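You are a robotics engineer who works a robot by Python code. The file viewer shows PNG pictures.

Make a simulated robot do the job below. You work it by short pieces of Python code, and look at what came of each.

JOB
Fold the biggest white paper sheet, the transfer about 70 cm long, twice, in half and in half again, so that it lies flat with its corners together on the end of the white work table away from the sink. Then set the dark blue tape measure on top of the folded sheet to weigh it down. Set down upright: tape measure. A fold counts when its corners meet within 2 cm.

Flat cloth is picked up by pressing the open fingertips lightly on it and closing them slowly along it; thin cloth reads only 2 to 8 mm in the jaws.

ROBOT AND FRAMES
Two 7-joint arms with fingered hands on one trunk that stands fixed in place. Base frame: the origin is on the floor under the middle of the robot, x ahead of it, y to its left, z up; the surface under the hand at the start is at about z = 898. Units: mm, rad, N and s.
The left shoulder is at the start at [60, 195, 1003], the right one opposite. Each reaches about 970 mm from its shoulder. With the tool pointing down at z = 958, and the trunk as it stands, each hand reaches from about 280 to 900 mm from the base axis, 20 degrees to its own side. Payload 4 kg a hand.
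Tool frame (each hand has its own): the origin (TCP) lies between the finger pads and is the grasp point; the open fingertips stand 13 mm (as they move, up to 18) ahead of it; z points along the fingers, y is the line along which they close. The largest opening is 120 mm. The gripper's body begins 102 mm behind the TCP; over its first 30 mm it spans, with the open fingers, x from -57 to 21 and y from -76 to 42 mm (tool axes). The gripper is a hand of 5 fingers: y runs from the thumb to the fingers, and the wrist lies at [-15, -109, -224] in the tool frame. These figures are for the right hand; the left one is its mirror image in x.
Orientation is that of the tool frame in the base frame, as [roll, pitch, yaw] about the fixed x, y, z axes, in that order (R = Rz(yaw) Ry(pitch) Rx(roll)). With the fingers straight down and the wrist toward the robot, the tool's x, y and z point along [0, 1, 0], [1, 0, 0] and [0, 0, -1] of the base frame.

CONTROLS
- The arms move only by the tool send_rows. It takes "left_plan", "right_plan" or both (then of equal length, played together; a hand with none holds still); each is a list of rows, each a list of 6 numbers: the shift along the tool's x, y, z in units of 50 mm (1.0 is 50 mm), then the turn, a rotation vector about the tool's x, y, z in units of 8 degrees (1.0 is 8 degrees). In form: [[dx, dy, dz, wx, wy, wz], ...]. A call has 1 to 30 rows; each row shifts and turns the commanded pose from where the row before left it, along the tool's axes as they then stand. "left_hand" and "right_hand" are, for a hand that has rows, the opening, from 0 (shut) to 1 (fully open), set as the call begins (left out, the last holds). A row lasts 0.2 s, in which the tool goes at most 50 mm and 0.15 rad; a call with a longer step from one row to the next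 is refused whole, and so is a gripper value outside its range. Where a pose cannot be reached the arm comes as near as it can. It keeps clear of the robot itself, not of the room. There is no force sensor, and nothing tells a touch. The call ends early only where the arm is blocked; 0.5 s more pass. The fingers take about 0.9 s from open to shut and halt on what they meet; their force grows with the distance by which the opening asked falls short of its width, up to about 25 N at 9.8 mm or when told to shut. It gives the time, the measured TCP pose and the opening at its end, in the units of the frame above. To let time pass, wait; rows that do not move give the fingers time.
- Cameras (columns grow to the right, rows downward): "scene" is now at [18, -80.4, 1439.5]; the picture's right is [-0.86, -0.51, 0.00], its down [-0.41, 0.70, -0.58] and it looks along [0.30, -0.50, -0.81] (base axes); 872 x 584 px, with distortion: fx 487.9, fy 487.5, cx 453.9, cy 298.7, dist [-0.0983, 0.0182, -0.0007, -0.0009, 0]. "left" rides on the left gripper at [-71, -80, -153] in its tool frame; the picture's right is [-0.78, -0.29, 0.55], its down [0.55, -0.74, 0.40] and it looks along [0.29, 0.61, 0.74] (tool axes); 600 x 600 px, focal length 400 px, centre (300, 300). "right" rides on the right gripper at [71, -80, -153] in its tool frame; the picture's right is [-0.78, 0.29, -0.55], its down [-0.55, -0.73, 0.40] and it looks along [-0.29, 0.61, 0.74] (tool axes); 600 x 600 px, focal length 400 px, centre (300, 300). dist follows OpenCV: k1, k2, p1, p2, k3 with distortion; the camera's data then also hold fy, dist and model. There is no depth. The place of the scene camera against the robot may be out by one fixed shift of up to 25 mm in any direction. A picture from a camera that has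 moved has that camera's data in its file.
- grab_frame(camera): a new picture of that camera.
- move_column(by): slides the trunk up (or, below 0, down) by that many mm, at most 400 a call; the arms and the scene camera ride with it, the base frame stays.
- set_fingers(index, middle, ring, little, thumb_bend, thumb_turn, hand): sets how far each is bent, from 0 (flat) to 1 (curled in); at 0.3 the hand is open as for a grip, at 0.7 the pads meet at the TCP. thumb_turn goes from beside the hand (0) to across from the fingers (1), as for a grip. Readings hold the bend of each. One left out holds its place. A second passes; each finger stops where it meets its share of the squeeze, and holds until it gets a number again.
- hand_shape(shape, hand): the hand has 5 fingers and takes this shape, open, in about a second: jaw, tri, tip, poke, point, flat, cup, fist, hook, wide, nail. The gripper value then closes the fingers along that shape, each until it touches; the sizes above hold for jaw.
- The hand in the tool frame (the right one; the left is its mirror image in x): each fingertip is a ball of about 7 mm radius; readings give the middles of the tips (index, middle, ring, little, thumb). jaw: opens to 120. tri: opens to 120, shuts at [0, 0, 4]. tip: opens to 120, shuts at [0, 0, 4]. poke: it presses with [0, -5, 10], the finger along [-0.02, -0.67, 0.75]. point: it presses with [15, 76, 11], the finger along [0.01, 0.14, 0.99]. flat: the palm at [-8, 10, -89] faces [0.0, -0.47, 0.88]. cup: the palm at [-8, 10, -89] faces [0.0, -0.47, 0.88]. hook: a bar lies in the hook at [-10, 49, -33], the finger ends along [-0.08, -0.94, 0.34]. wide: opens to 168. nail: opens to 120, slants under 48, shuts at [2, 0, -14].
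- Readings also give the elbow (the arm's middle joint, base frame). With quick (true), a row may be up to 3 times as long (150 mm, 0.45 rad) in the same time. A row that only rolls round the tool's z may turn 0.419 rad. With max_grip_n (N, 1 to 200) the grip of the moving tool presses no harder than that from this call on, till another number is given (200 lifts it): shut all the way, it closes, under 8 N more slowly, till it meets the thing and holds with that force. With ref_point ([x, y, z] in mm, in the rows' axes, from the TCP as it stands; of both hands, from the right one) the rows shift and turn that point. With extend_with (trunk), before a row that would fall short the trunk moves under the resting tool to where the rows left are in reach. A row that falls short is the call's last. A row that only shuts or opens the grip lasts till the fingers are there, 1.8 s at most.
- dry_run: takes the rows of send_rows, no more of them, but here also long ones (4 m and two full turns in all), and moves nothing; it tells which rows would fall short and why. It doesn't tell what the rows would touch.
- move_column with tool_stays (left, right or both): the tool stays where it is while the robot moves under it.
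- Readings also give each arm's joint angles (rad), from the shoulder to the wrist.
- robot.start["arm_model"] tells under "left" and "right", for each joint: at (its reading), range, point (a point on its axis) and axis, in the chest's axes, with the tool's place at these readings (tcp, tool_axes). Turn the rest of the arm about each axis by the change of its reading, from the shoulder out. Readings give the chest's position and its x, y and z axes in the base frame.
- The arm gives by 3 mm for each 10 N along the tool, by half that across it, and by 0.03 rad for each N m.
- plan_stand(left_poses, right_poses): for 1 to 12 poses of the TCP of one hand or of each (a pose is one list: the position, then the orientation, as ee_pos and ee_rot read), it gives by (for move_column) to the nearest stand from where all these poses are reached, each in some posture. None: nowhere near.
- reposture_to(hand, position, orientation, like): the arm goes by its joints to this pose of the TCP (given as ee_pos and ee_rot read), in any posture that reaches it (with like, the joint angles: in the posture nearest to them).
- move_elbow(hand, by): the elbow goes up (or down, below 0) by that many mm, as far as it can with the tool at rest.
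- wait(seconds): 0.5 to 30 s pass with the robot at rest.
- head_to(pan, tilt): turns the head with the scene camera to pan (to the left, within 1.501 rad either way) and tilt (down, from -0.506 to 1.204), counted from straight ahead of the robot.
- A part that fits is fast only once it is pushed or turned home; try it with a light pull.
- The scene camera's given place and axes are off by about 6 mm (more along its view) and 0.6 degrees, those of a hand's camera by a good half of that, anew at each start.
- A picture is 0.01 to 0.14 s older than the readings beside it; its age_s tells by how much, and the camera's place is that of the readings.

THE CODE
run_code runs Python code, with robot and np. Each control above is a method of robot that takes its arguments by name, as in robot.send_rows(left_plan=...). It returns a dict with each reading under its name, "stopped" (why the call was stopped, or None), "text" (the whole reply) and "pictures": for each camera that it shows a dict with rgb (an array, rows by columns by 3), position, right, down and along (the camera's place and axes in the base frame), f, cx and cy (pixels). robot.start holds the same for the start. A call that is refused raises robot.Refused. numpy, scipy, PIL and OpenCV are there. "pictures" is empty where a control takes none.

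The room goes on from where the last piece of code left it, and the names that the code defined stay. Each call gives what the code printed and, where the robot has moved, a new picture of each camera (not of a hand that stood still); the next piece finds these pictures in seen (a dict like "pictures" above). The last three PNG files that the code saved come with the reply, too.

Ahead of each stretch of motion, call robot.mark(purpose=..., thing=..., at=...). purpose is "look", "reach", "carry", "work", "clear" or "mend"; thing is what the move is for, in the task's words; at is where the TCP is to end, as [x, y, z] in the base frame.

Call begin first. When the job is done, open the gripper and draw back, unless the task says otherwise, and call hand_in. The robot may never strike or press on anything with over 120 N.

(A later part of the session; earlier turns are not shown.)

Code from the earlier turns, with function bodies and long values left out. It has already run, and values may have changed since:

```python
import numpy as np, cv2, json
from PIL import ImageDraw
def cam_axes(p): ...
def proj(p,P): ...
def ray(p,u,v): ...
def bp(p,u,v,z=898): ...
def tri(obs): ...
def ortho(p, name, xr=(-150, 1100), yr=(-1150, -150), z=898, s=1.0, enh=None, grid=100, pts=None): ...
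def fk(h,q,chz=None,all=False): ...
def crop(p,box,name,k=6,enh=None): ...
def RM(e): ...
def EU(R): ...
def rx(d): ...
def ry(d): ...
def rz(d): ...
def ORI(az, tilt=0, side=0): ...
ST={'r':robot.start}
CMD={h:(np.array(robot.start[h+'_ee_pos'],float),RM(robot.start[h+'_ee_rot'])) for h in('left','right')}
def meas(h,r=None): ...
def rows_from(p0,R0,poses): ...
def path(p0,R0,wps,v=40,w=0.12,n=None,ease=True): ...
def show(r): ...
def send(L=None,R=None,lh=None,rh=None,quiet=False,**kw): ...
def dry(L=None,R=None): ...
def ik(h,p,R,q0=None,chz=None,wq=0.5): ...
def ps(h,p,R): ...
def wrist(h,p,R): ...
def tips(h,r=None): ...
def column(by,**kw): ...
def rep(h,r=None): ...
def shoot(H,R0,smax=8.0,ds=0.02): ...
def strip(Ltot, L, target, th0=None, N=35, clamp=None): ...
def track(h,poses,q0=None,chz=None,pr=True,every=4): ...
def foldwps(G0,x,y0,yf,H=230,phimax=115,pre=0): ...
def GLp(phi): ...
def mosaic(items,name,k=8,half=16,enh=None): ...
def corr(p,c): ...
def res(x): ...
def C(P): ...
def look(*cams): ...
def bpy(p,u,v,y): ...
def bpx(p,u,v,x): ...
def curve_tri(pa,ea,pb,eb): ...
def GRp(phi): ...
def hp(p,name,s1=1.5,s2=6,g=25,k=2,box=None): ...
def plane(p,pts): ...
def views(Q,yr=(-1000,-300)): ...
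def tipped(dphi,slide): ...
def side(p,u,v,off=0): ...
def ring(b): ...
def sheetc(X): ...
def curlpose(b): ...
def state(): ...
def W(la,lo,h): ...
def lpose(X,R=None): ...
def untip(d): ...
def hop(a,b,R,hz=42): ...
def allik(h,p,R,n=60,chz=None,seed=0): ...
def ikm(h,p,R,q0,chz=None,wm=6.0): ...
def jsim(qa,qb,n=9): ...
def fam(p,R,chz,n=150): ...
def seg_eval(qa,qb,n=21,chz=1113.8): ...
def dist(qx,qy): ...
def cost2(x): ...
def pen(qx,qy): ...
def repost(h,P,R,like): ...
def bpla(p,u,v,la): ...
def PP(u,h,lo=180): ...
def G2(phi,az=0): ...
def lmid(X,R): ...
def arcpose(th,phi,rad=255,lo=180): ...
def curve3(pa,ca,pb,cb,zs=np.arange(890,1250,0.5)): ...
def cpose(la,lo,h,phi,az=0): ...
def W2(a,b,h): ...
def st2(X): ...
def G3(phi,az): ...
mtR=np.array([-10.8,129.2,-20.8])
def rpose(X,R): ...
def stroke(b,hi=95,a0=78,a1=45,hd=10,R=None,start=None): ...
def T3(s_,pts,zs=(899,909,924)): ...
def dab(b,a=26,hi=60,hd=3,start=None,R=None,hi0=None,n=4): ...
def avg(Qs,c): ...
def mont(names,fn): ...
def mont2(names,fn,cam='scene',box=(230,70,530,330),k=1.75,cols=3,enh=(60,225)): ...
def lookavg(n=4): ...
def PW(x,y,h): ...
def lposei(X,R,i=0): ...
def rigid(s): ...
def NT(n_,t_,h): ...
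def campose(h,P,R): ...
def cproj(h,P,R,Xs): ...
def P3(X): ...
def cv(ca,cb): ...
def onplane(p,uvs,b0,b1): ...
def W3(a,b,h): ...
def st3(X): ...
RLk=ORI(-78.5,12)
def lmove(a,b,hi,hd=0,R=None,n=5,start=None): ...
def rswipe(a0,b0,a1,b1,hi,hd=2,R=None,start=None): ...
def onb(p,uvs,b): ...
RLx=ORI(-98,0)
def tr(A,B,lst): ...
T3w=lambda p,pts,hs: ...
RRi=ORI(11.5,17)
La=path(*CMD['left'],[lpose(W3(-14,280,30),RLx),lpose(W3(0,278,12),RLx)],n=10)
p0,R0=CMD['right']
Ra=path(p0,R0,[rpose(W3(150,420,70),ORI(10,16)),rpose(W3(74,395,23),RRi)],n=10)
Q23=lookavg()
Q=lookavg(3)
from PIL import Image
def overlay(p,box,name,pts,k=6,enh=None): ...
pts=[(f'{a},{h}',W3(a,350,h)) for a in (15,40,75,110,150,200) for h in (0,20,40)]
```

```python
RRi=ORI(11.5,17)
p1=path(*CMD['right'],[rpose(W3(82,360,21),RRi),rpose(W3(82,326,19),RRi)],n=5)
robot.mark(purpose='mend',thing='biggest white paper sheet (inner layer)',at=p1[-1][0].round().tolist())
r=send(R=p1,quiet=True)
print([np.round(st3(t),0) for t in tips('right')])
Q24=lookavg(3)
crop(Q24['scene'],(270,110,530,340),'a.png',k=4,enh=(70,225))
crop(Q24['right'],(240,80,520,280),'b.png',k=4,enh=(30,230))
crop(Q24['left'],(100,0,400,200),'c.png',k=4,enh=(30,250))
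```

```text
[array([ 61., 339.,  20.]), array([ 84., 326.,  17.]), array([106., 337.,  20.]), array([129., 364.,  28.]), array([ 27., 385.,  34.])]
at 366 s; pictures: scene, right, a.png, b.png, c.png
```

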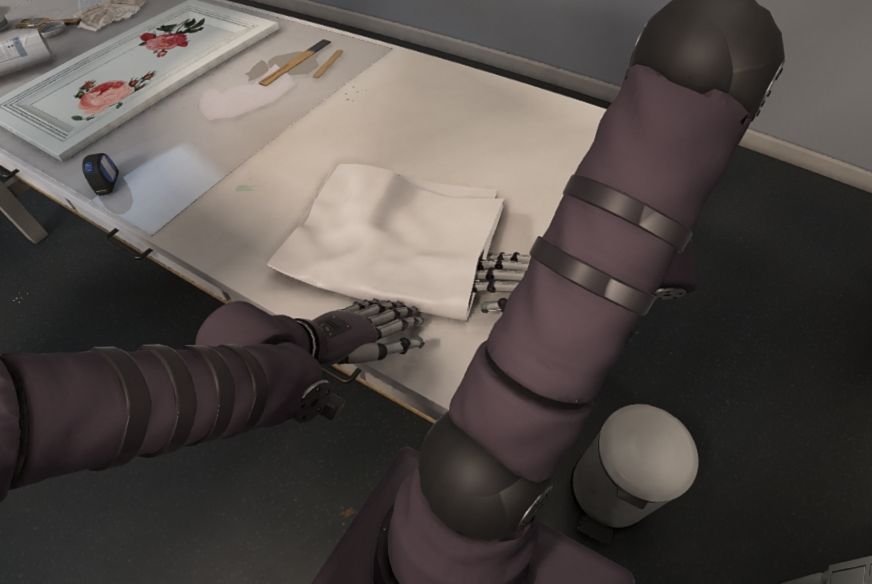

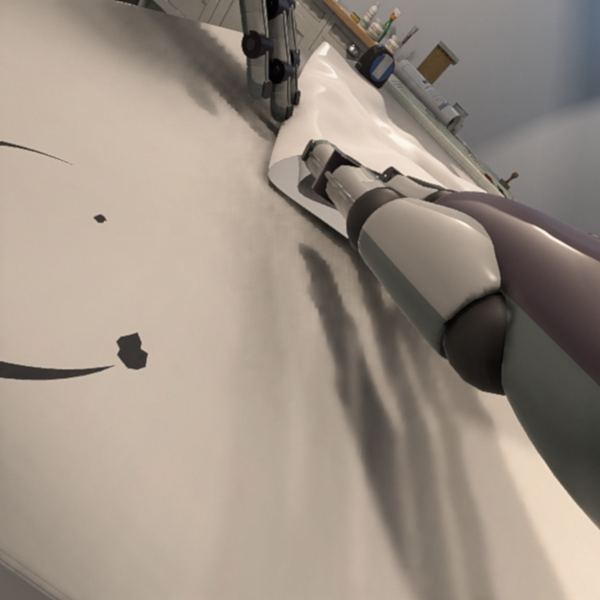

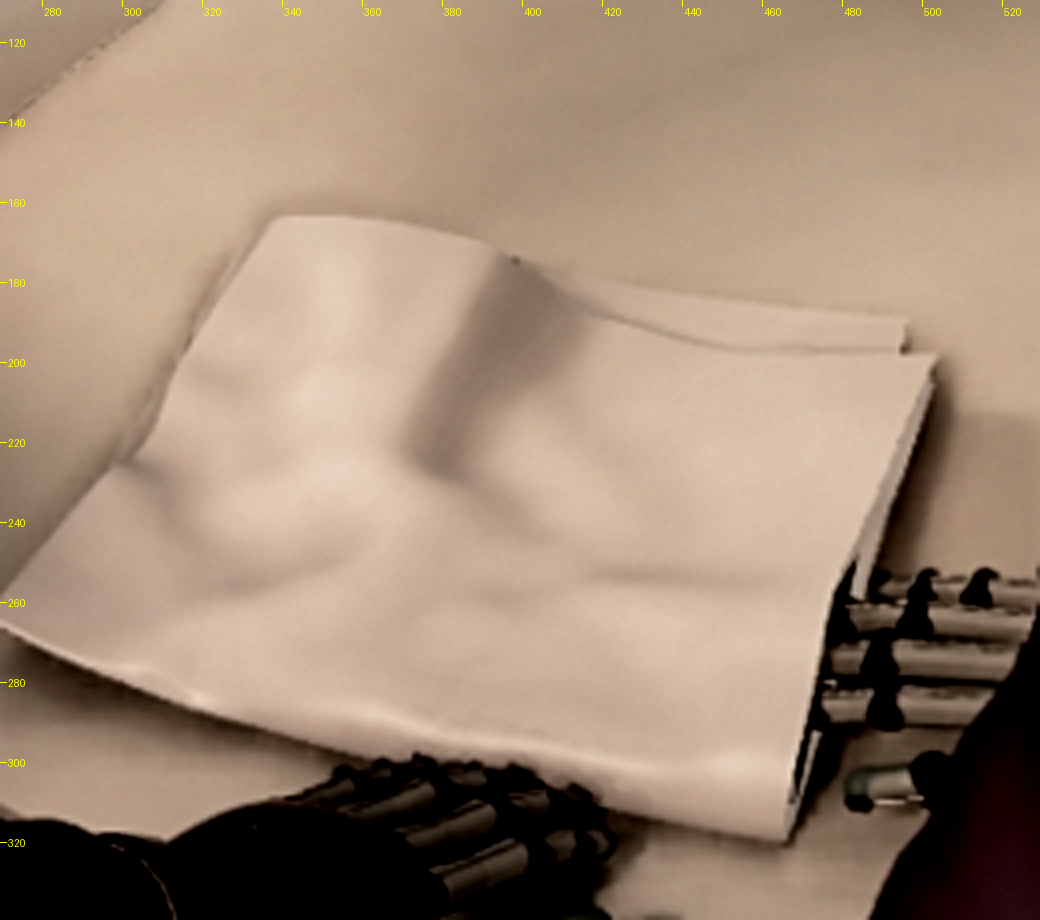

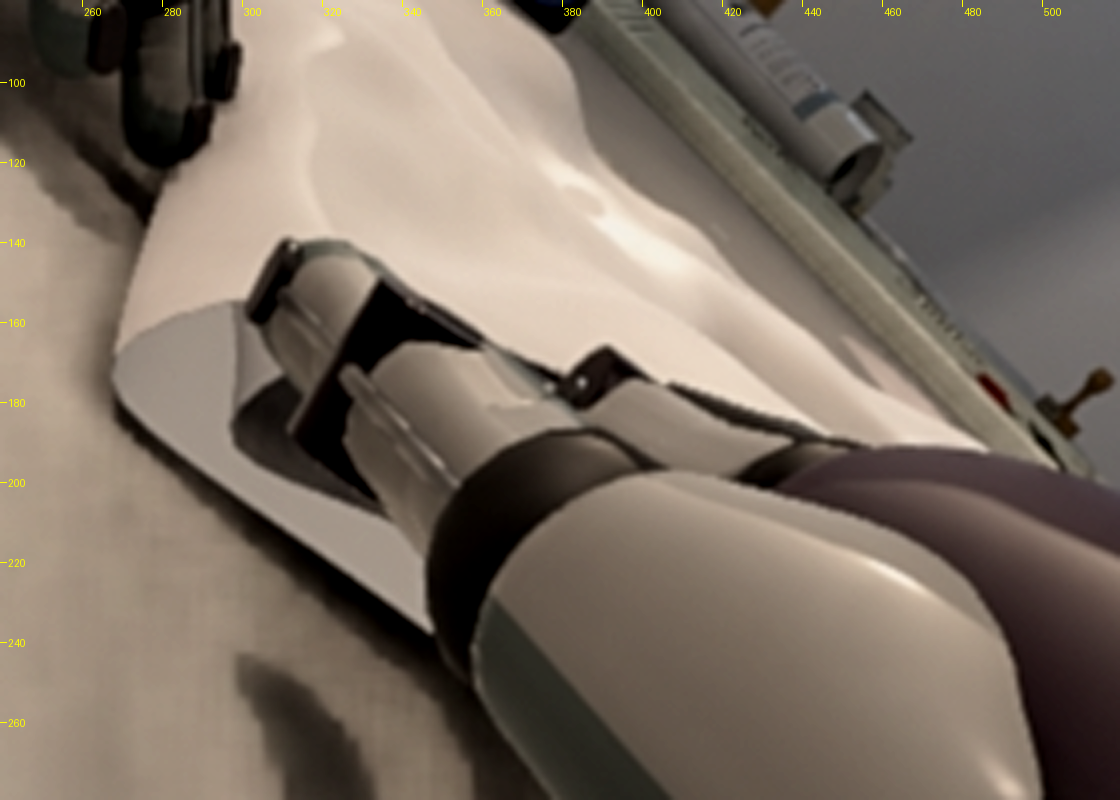

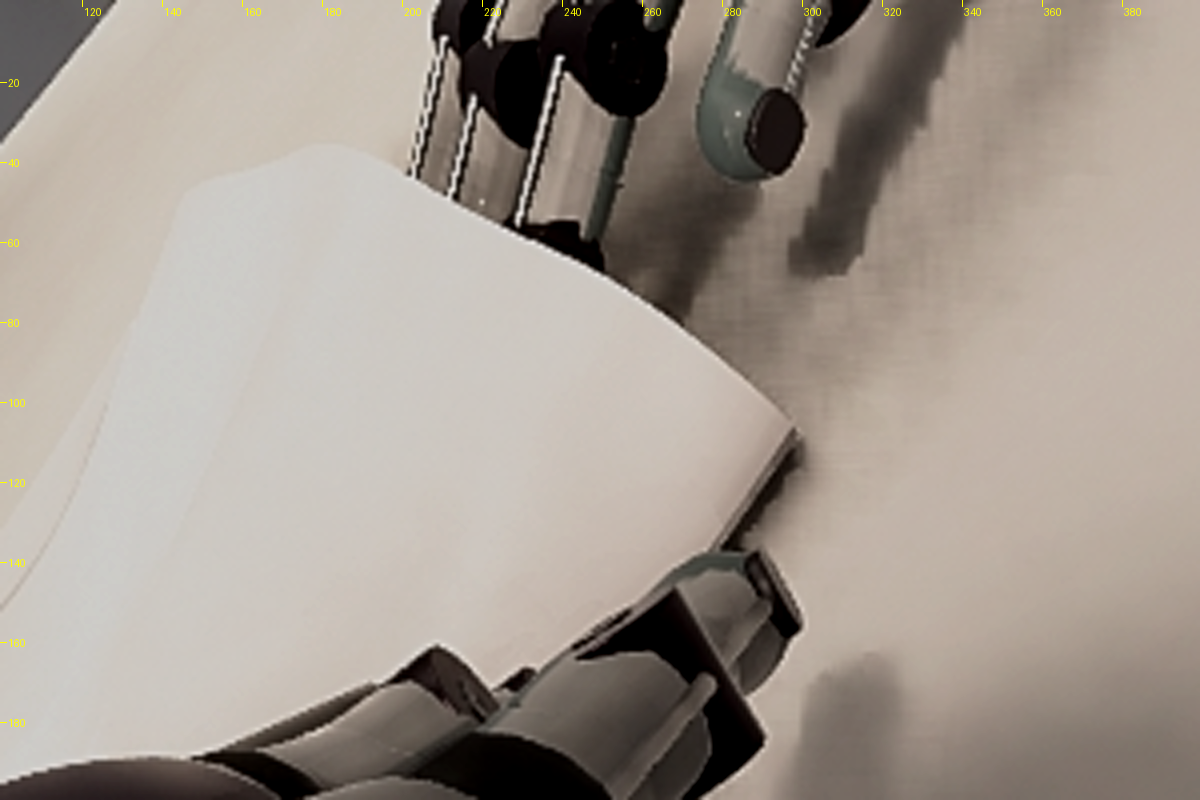

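```python
p1=path(*CMD['right'],[rpose(W3(81,315,14),RRi),rpose(W3(79,315,5),RRi)],n=4)
p2=path(*p1[-1],[rpose(W3(56,318,4),RRi)],n=6)
robot.mark(purpose='mend',thing='biggest white paper sheet (inner layer)',at=p2[-1][0].round().tolist())
r=send(R=p1+p2,quiet=True)
print([np.round(st3(t),0) for t in tips('right')])
Q25=lookavg(3)
crop(Q25['scene'],(270,110,530,340),'a.png',k=4,enh=(70,225))
crop(Q25['right'],(240,80,520,280),'b.png',k=4,enh=(30,230))
crop(Q25['left'],(100,0,400,200),'c.png',k=4,enh=(30,250))
```

```text
[array([ 35., 331.,   7.]), array([ 57., 318.,   5.]), array([ 80., 329.,   6.]), array([103., 357.,  14.]), array([  1., 378.,  20.])]
at 369 s; pictures: scene, right, a.png, b.png, c.png
```

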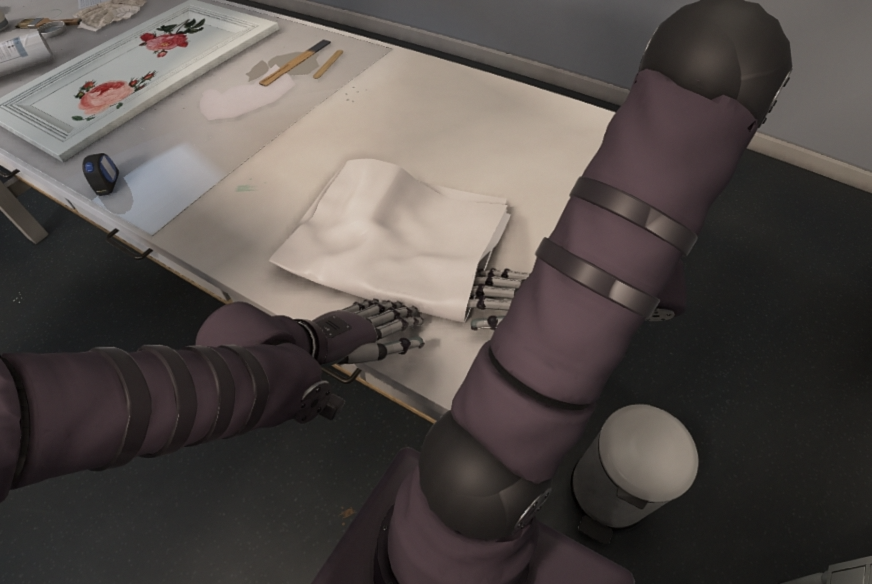

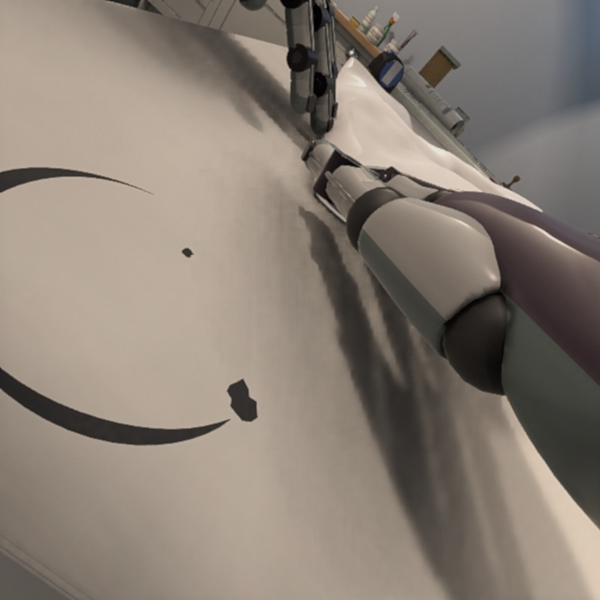

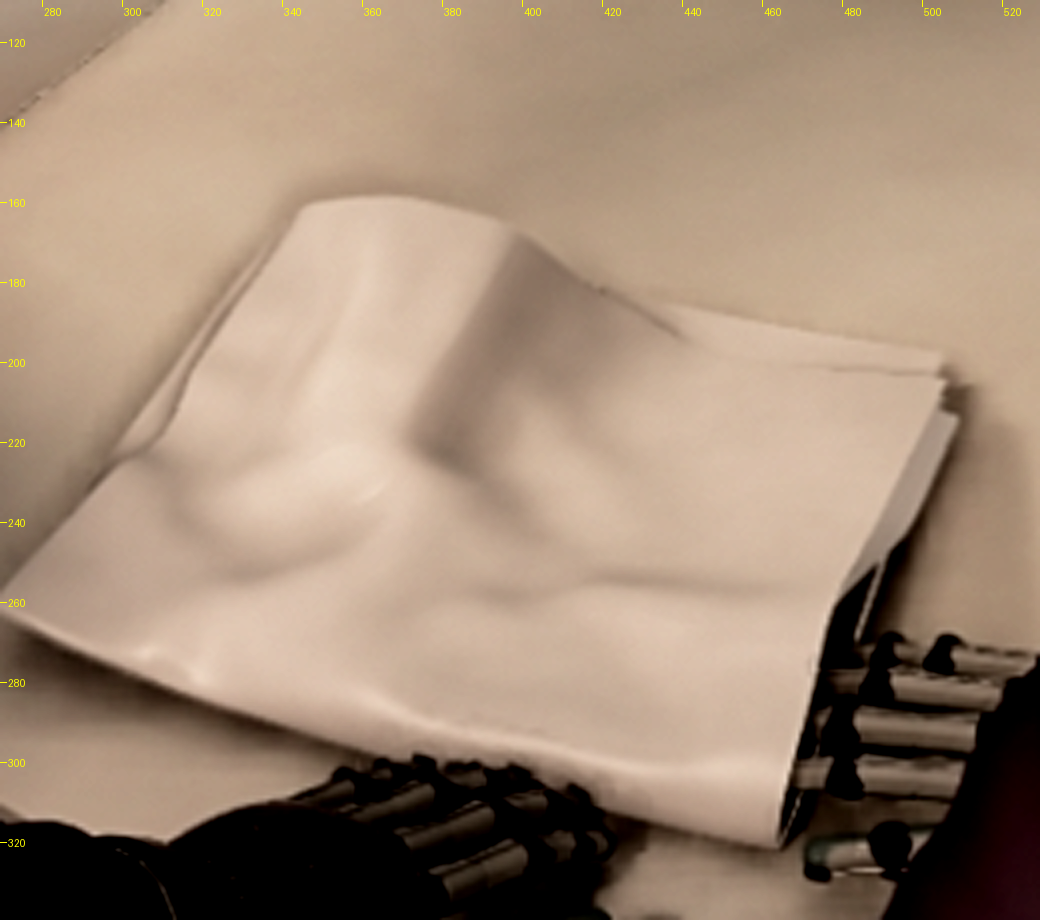

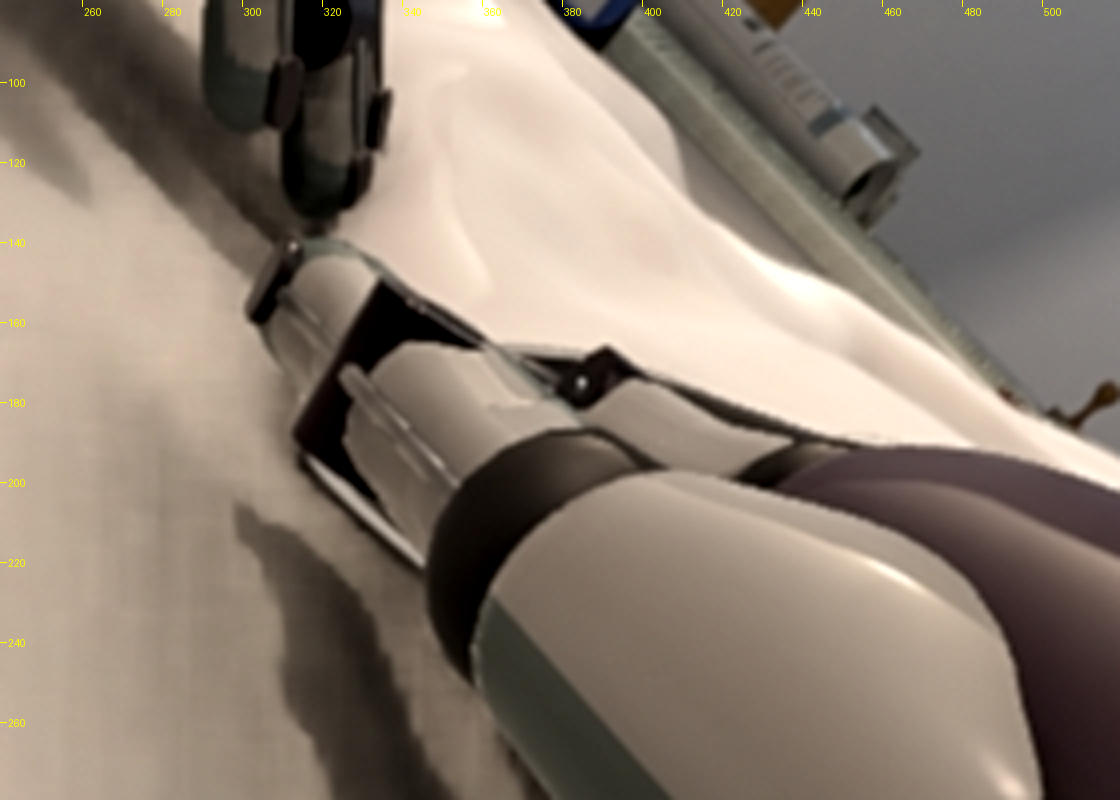

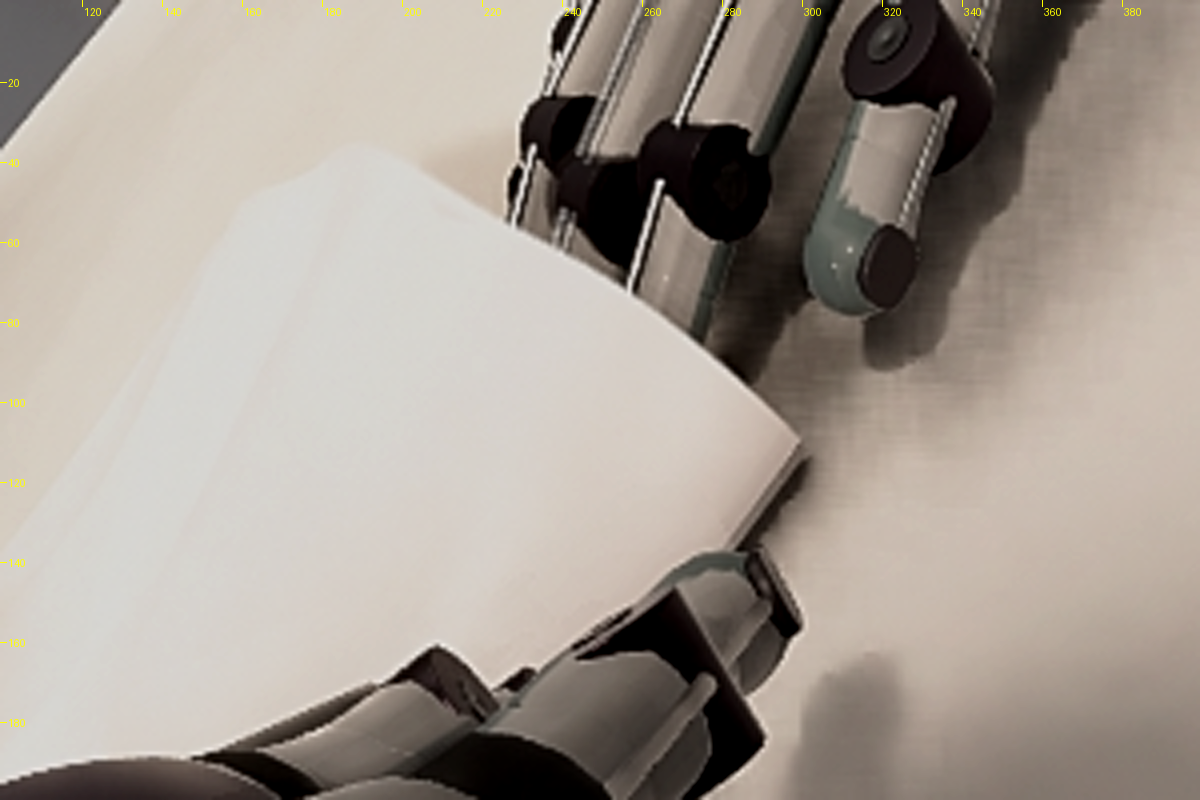

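```python
S=Q25['scene']
crop(S,(480,180,530,230),'a.png',k=18,enh=(90,225))
for nm,uv in [('T1',(505.5,197.5)),('B2',(506,204)),('B1',(513,206)),('T2',(509.5,214)),('F',(464.5,321)),('ridge',(397,166.5)),('nearopen',(345,161))]:
    print(nm,[st3(bp(S,*uv,899+h)).tolist() for h in (3,12,25,40)])
crop(S,(280,140,460,250),'b.png',k=6,enh=(120,225))
```

```text
T1 [[304.3, 347.1, 3.0], [294.5, 348.8, 12.0], [280.4, 351.4, 25.0], [264.2, 354.3, 40.0]]
B2 [[287.3, 352.5, 3.0], [277.8, 354.2, 12.0], [264.0, 356.6, 25.0], [248.1, 359.4, 40.0]]
B1 [[286.4, 366.4, 3.0], [276.9, 367.9, 12.0], [263.1, 370.0, 25.0], [247.3, 372.5, 40.0]]
T2 [[263.5, 365.5, 3.0], [254.4, 367.0, 12.0], [241.1, 369.2, 25.0], [225.8, 371.6, 40.0]]
F [[11.9, 358.7, 3.0], [6.3, 360.3, 12.0], [-1.9, 362.5, 25.0], [-11.3, 365.2, 40.0]]
ridge [[321.9, 116.3, 3.0], [311.9, 121.3, 12.0], [297.5, 128.5, 25.0], [280.8, 136.9, 40.0]]
nearopen [[304.7, 8.1, 3.0], [295.0, 14.6, 12.0], [280.8, 24.0, 25.0], [264.6, 34.9, 40.0]]
at 369 s; pictures: a.png, b.png
```

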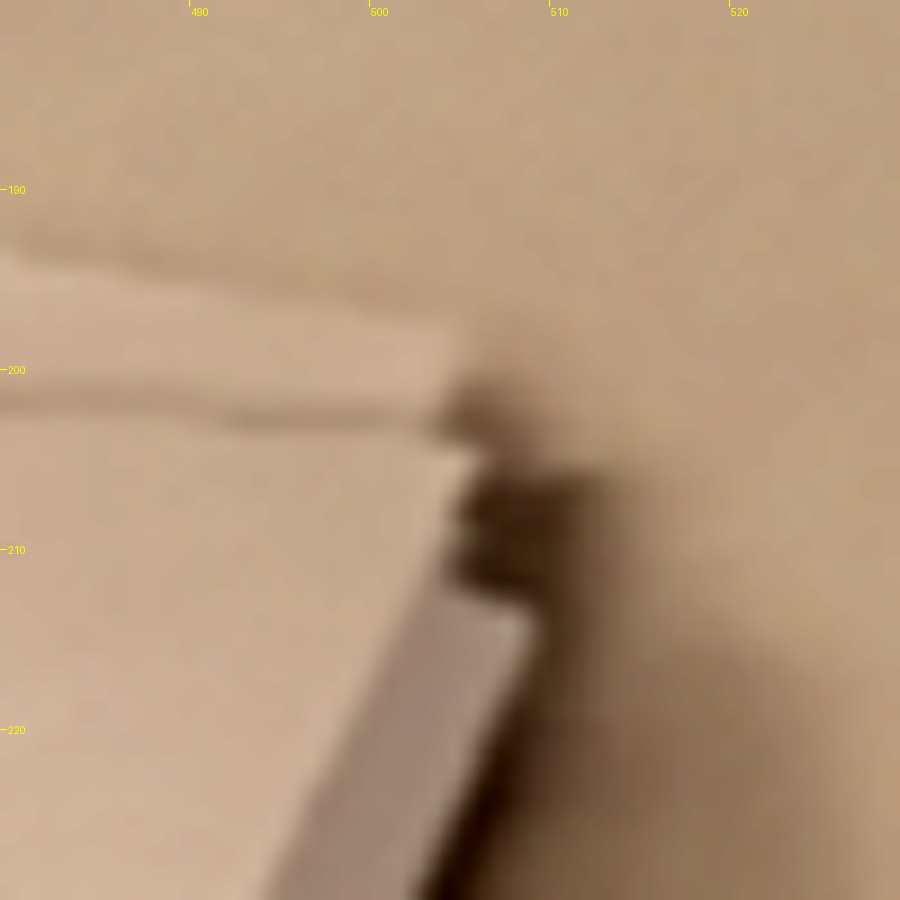

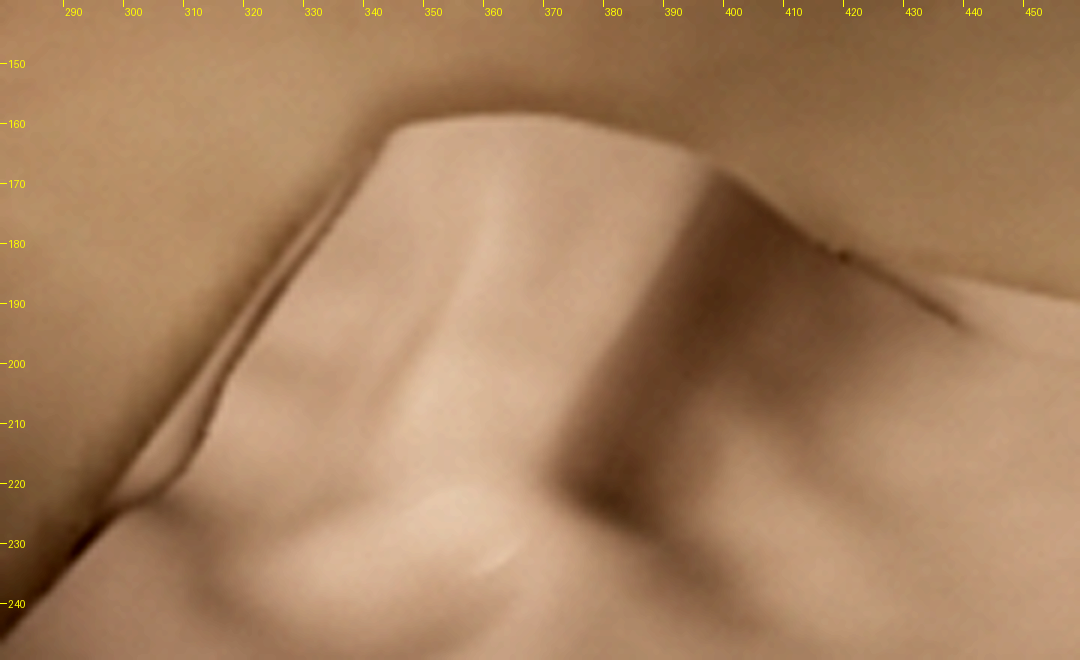

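```python
p0,R0=CMD['left']
up=path(p0,R0,[lpose(W3(-6,274,36),R0),lpose(W3(10,264,56),RLk),lpose(W3(30,260,48),RLk)],v=26,w=0.12)
dn=path(*up[-1],[lpose(W3(33,260,24),RLk),lpose(W3(34,260,-2),RLk)],n=6)
print(len(up),dry(L=up+dn))
robot.mark(purpose='work',thing='biggest white paper sheet (second crease)',at=dn[-1][0].round().tolist())
r=send(L=up+dn,quiet=True)
r=robot.wait(seconds=2); ST['r']=r
print([np.round(st3(t),0) for t in tips('left')])
Q26=lookavg(3)
crop(Q26['scene'],(270,110,530,340),'a.png',k=4,enh=(70,225))
crop(Q26['right'],(240,30,520,280),'b.png',k=4,enh=(30,230))
crop(Q26['left'],(0,0,400,300),'c.png',k=3,enh=(30,250))
```

```text
7 every row is in reach
left fingertips at the last pose, as now bent (base frame): [[289.0, -437.0, 899.0], [314.0, -444.0, 896.0], [334.0, -430.0, 899.0], [351.0, -398.0, 908.0], [247.0, -399.0, 917.0]]
[array([ 21., 283.,   6.]), array([ 36., 260.,   5.]), array([ 23., 238.,   6.]), array([ -4., 216.,  16.]), array([-24., 318.,  24.])]
at 374 s; pictures: scene, right, left, a.png, b.png, c.png
```

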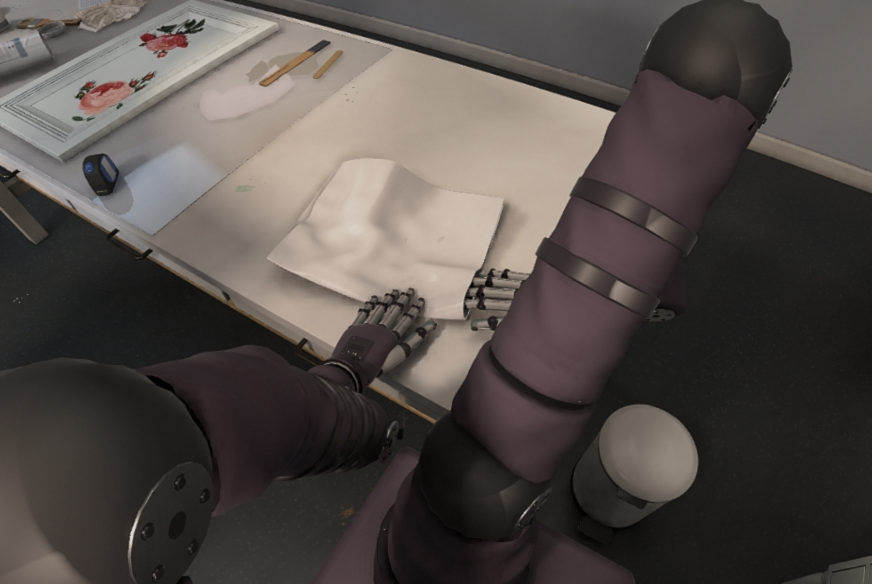

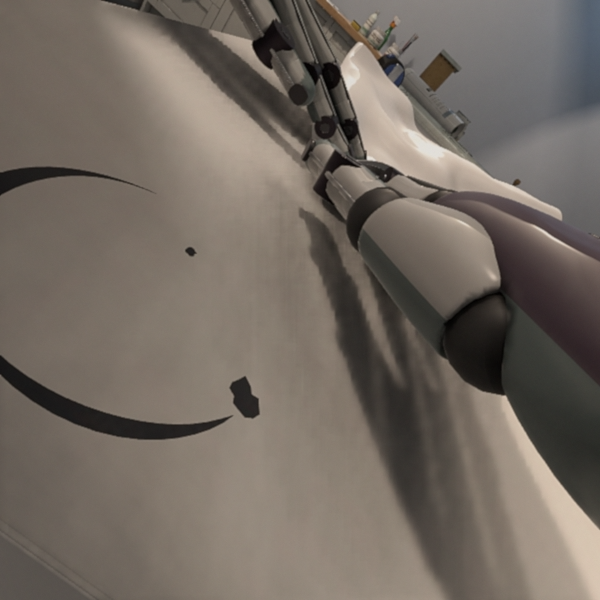

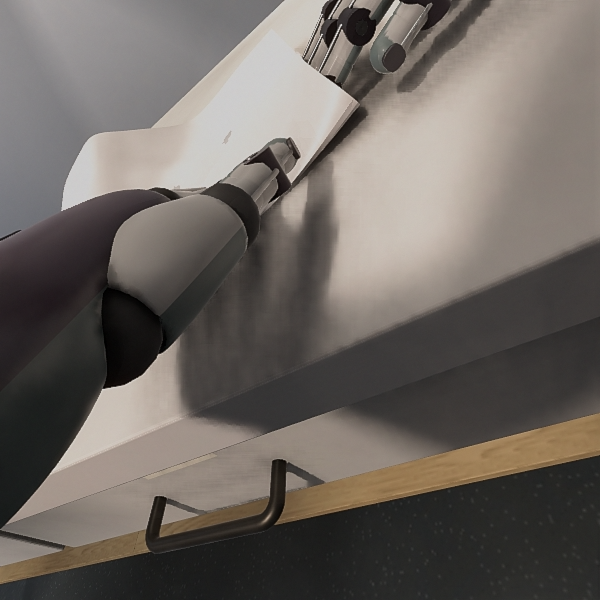

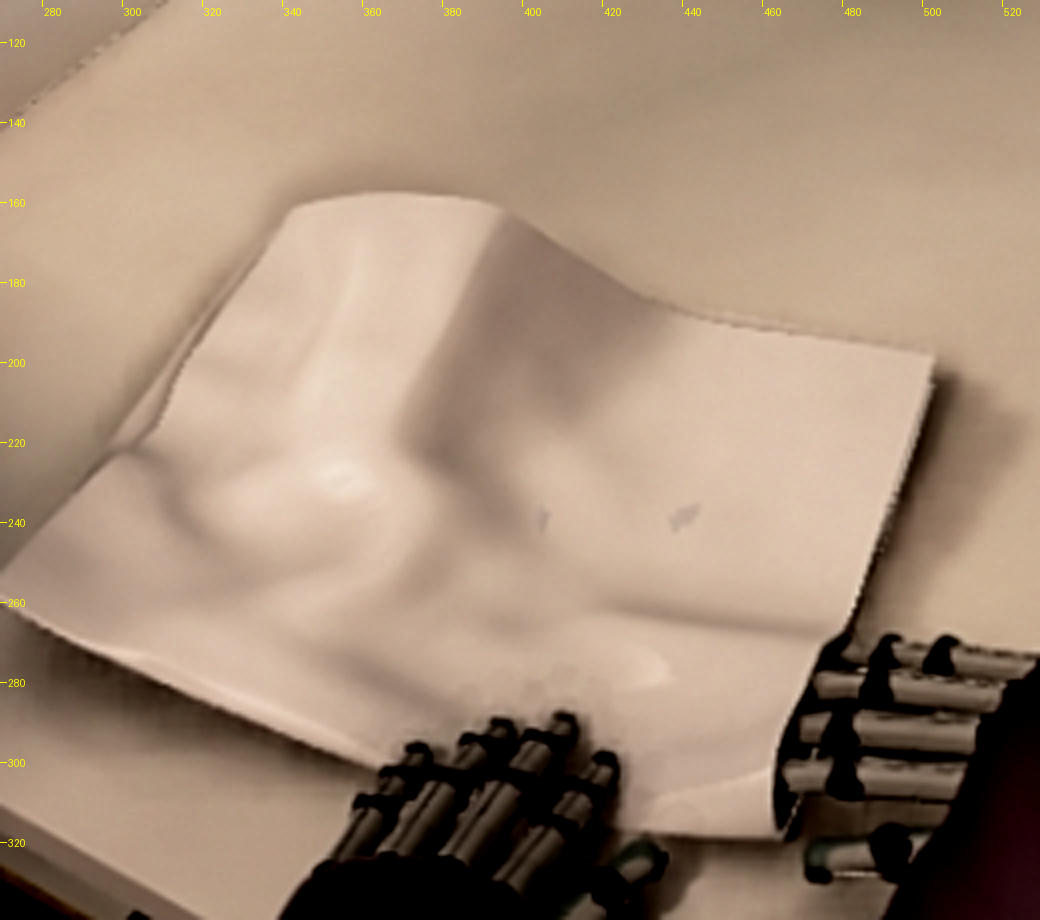

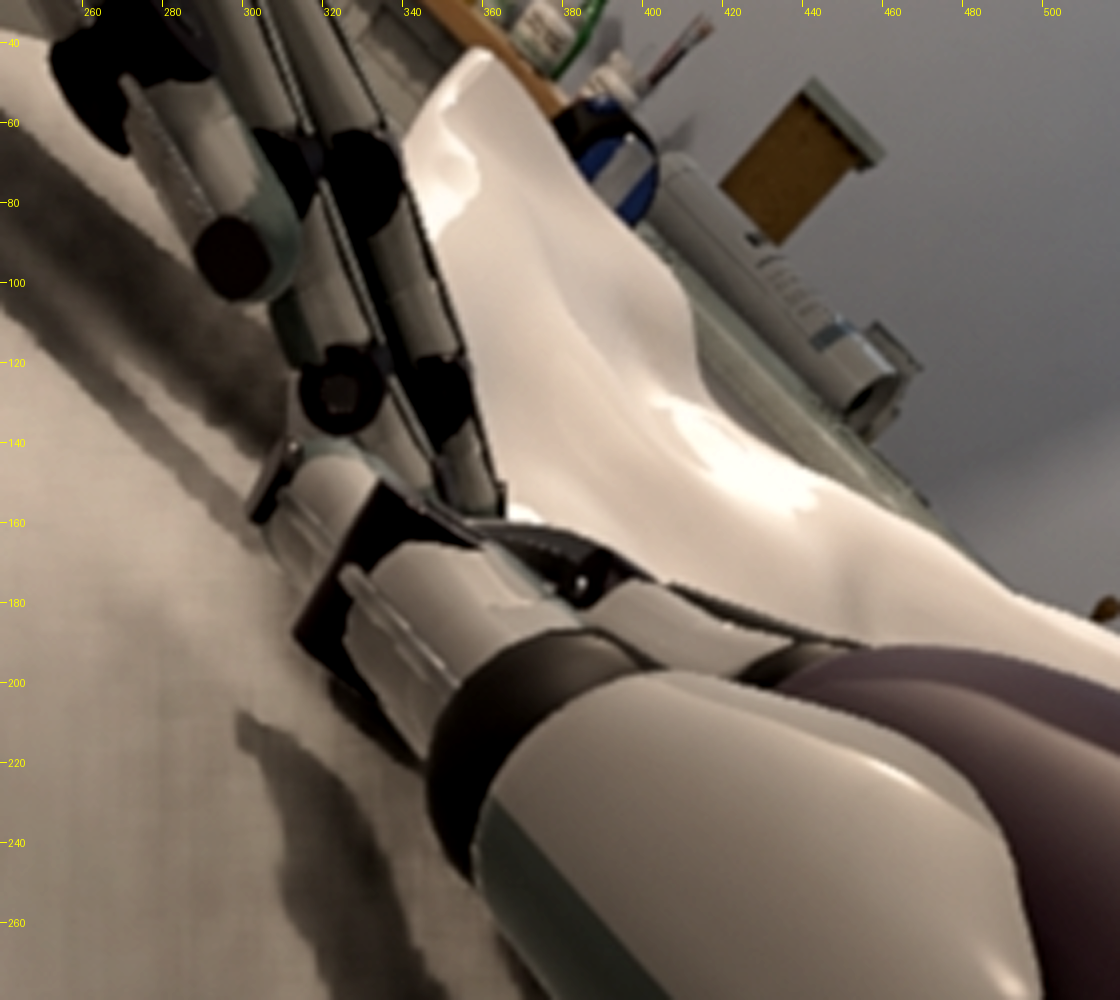

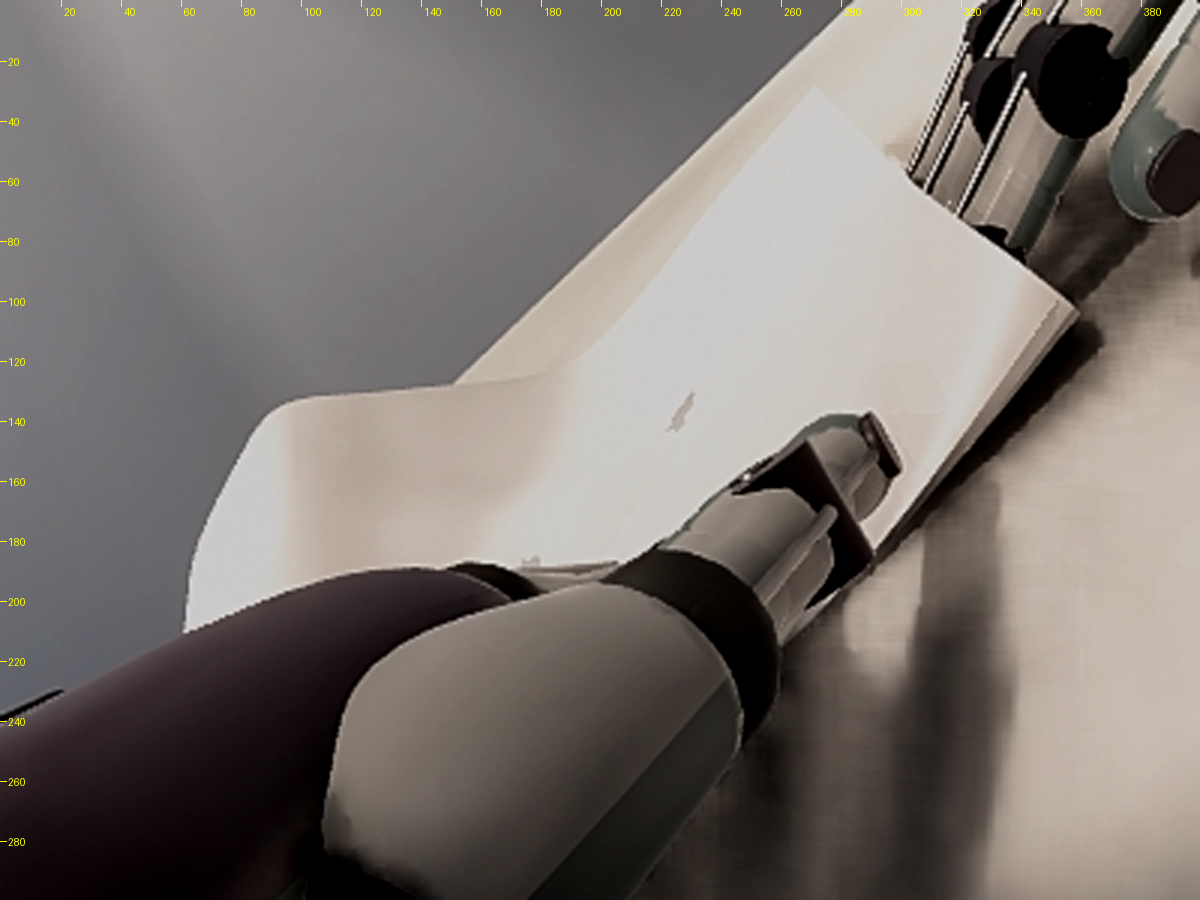

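```python
out=path(*CMD['right'],[rpose(W3(57,326,10),RRi),rpose(W3(57,378,12),RRi)],n=5)
ov=path(*out[-1],[rpose(W3(52,384,36),RRi),rpose(W3(44,350,52),RRi),rpose(W3(40,330,44),RRi)],v=26)
dn=path(*ov[-1],[rpose(W3(40,326,22),RRi),rpose(W3(40,325,-3),RRi)],n=6)
robot.mark(purpose='work',thing='biggest white paper sheet (second crease)',at=dn[-1][0].round().tolist())
r=send(R=out+ov+dn,quiet=True)
r=robot.wait(seconds=3); ST['r']=r
print([np.round(st3(t),0) for t in tips('right')])
Q27=lookavg(3)
crop(Q27['scene'],(260,110,530,340),'a.png',k=4,enh=(70,225))
crop(Q27['right'],(240,30,520,280),'b.png',k=4,enh=(30,230))
crop(Q27['left'],(0,0,400,300),'c.png',k=3,enh=(30,250))
```

```text
[array([ 19., 340.,   8.]), array([ 42., 326.,   7.]), array([ 63., 338.,   7.]), array([ 88., 366.,  14.]), array([-15., 386.,  19.])]
at 381 s; pictures: scene, right, left, a.png, b.png, c.png
```

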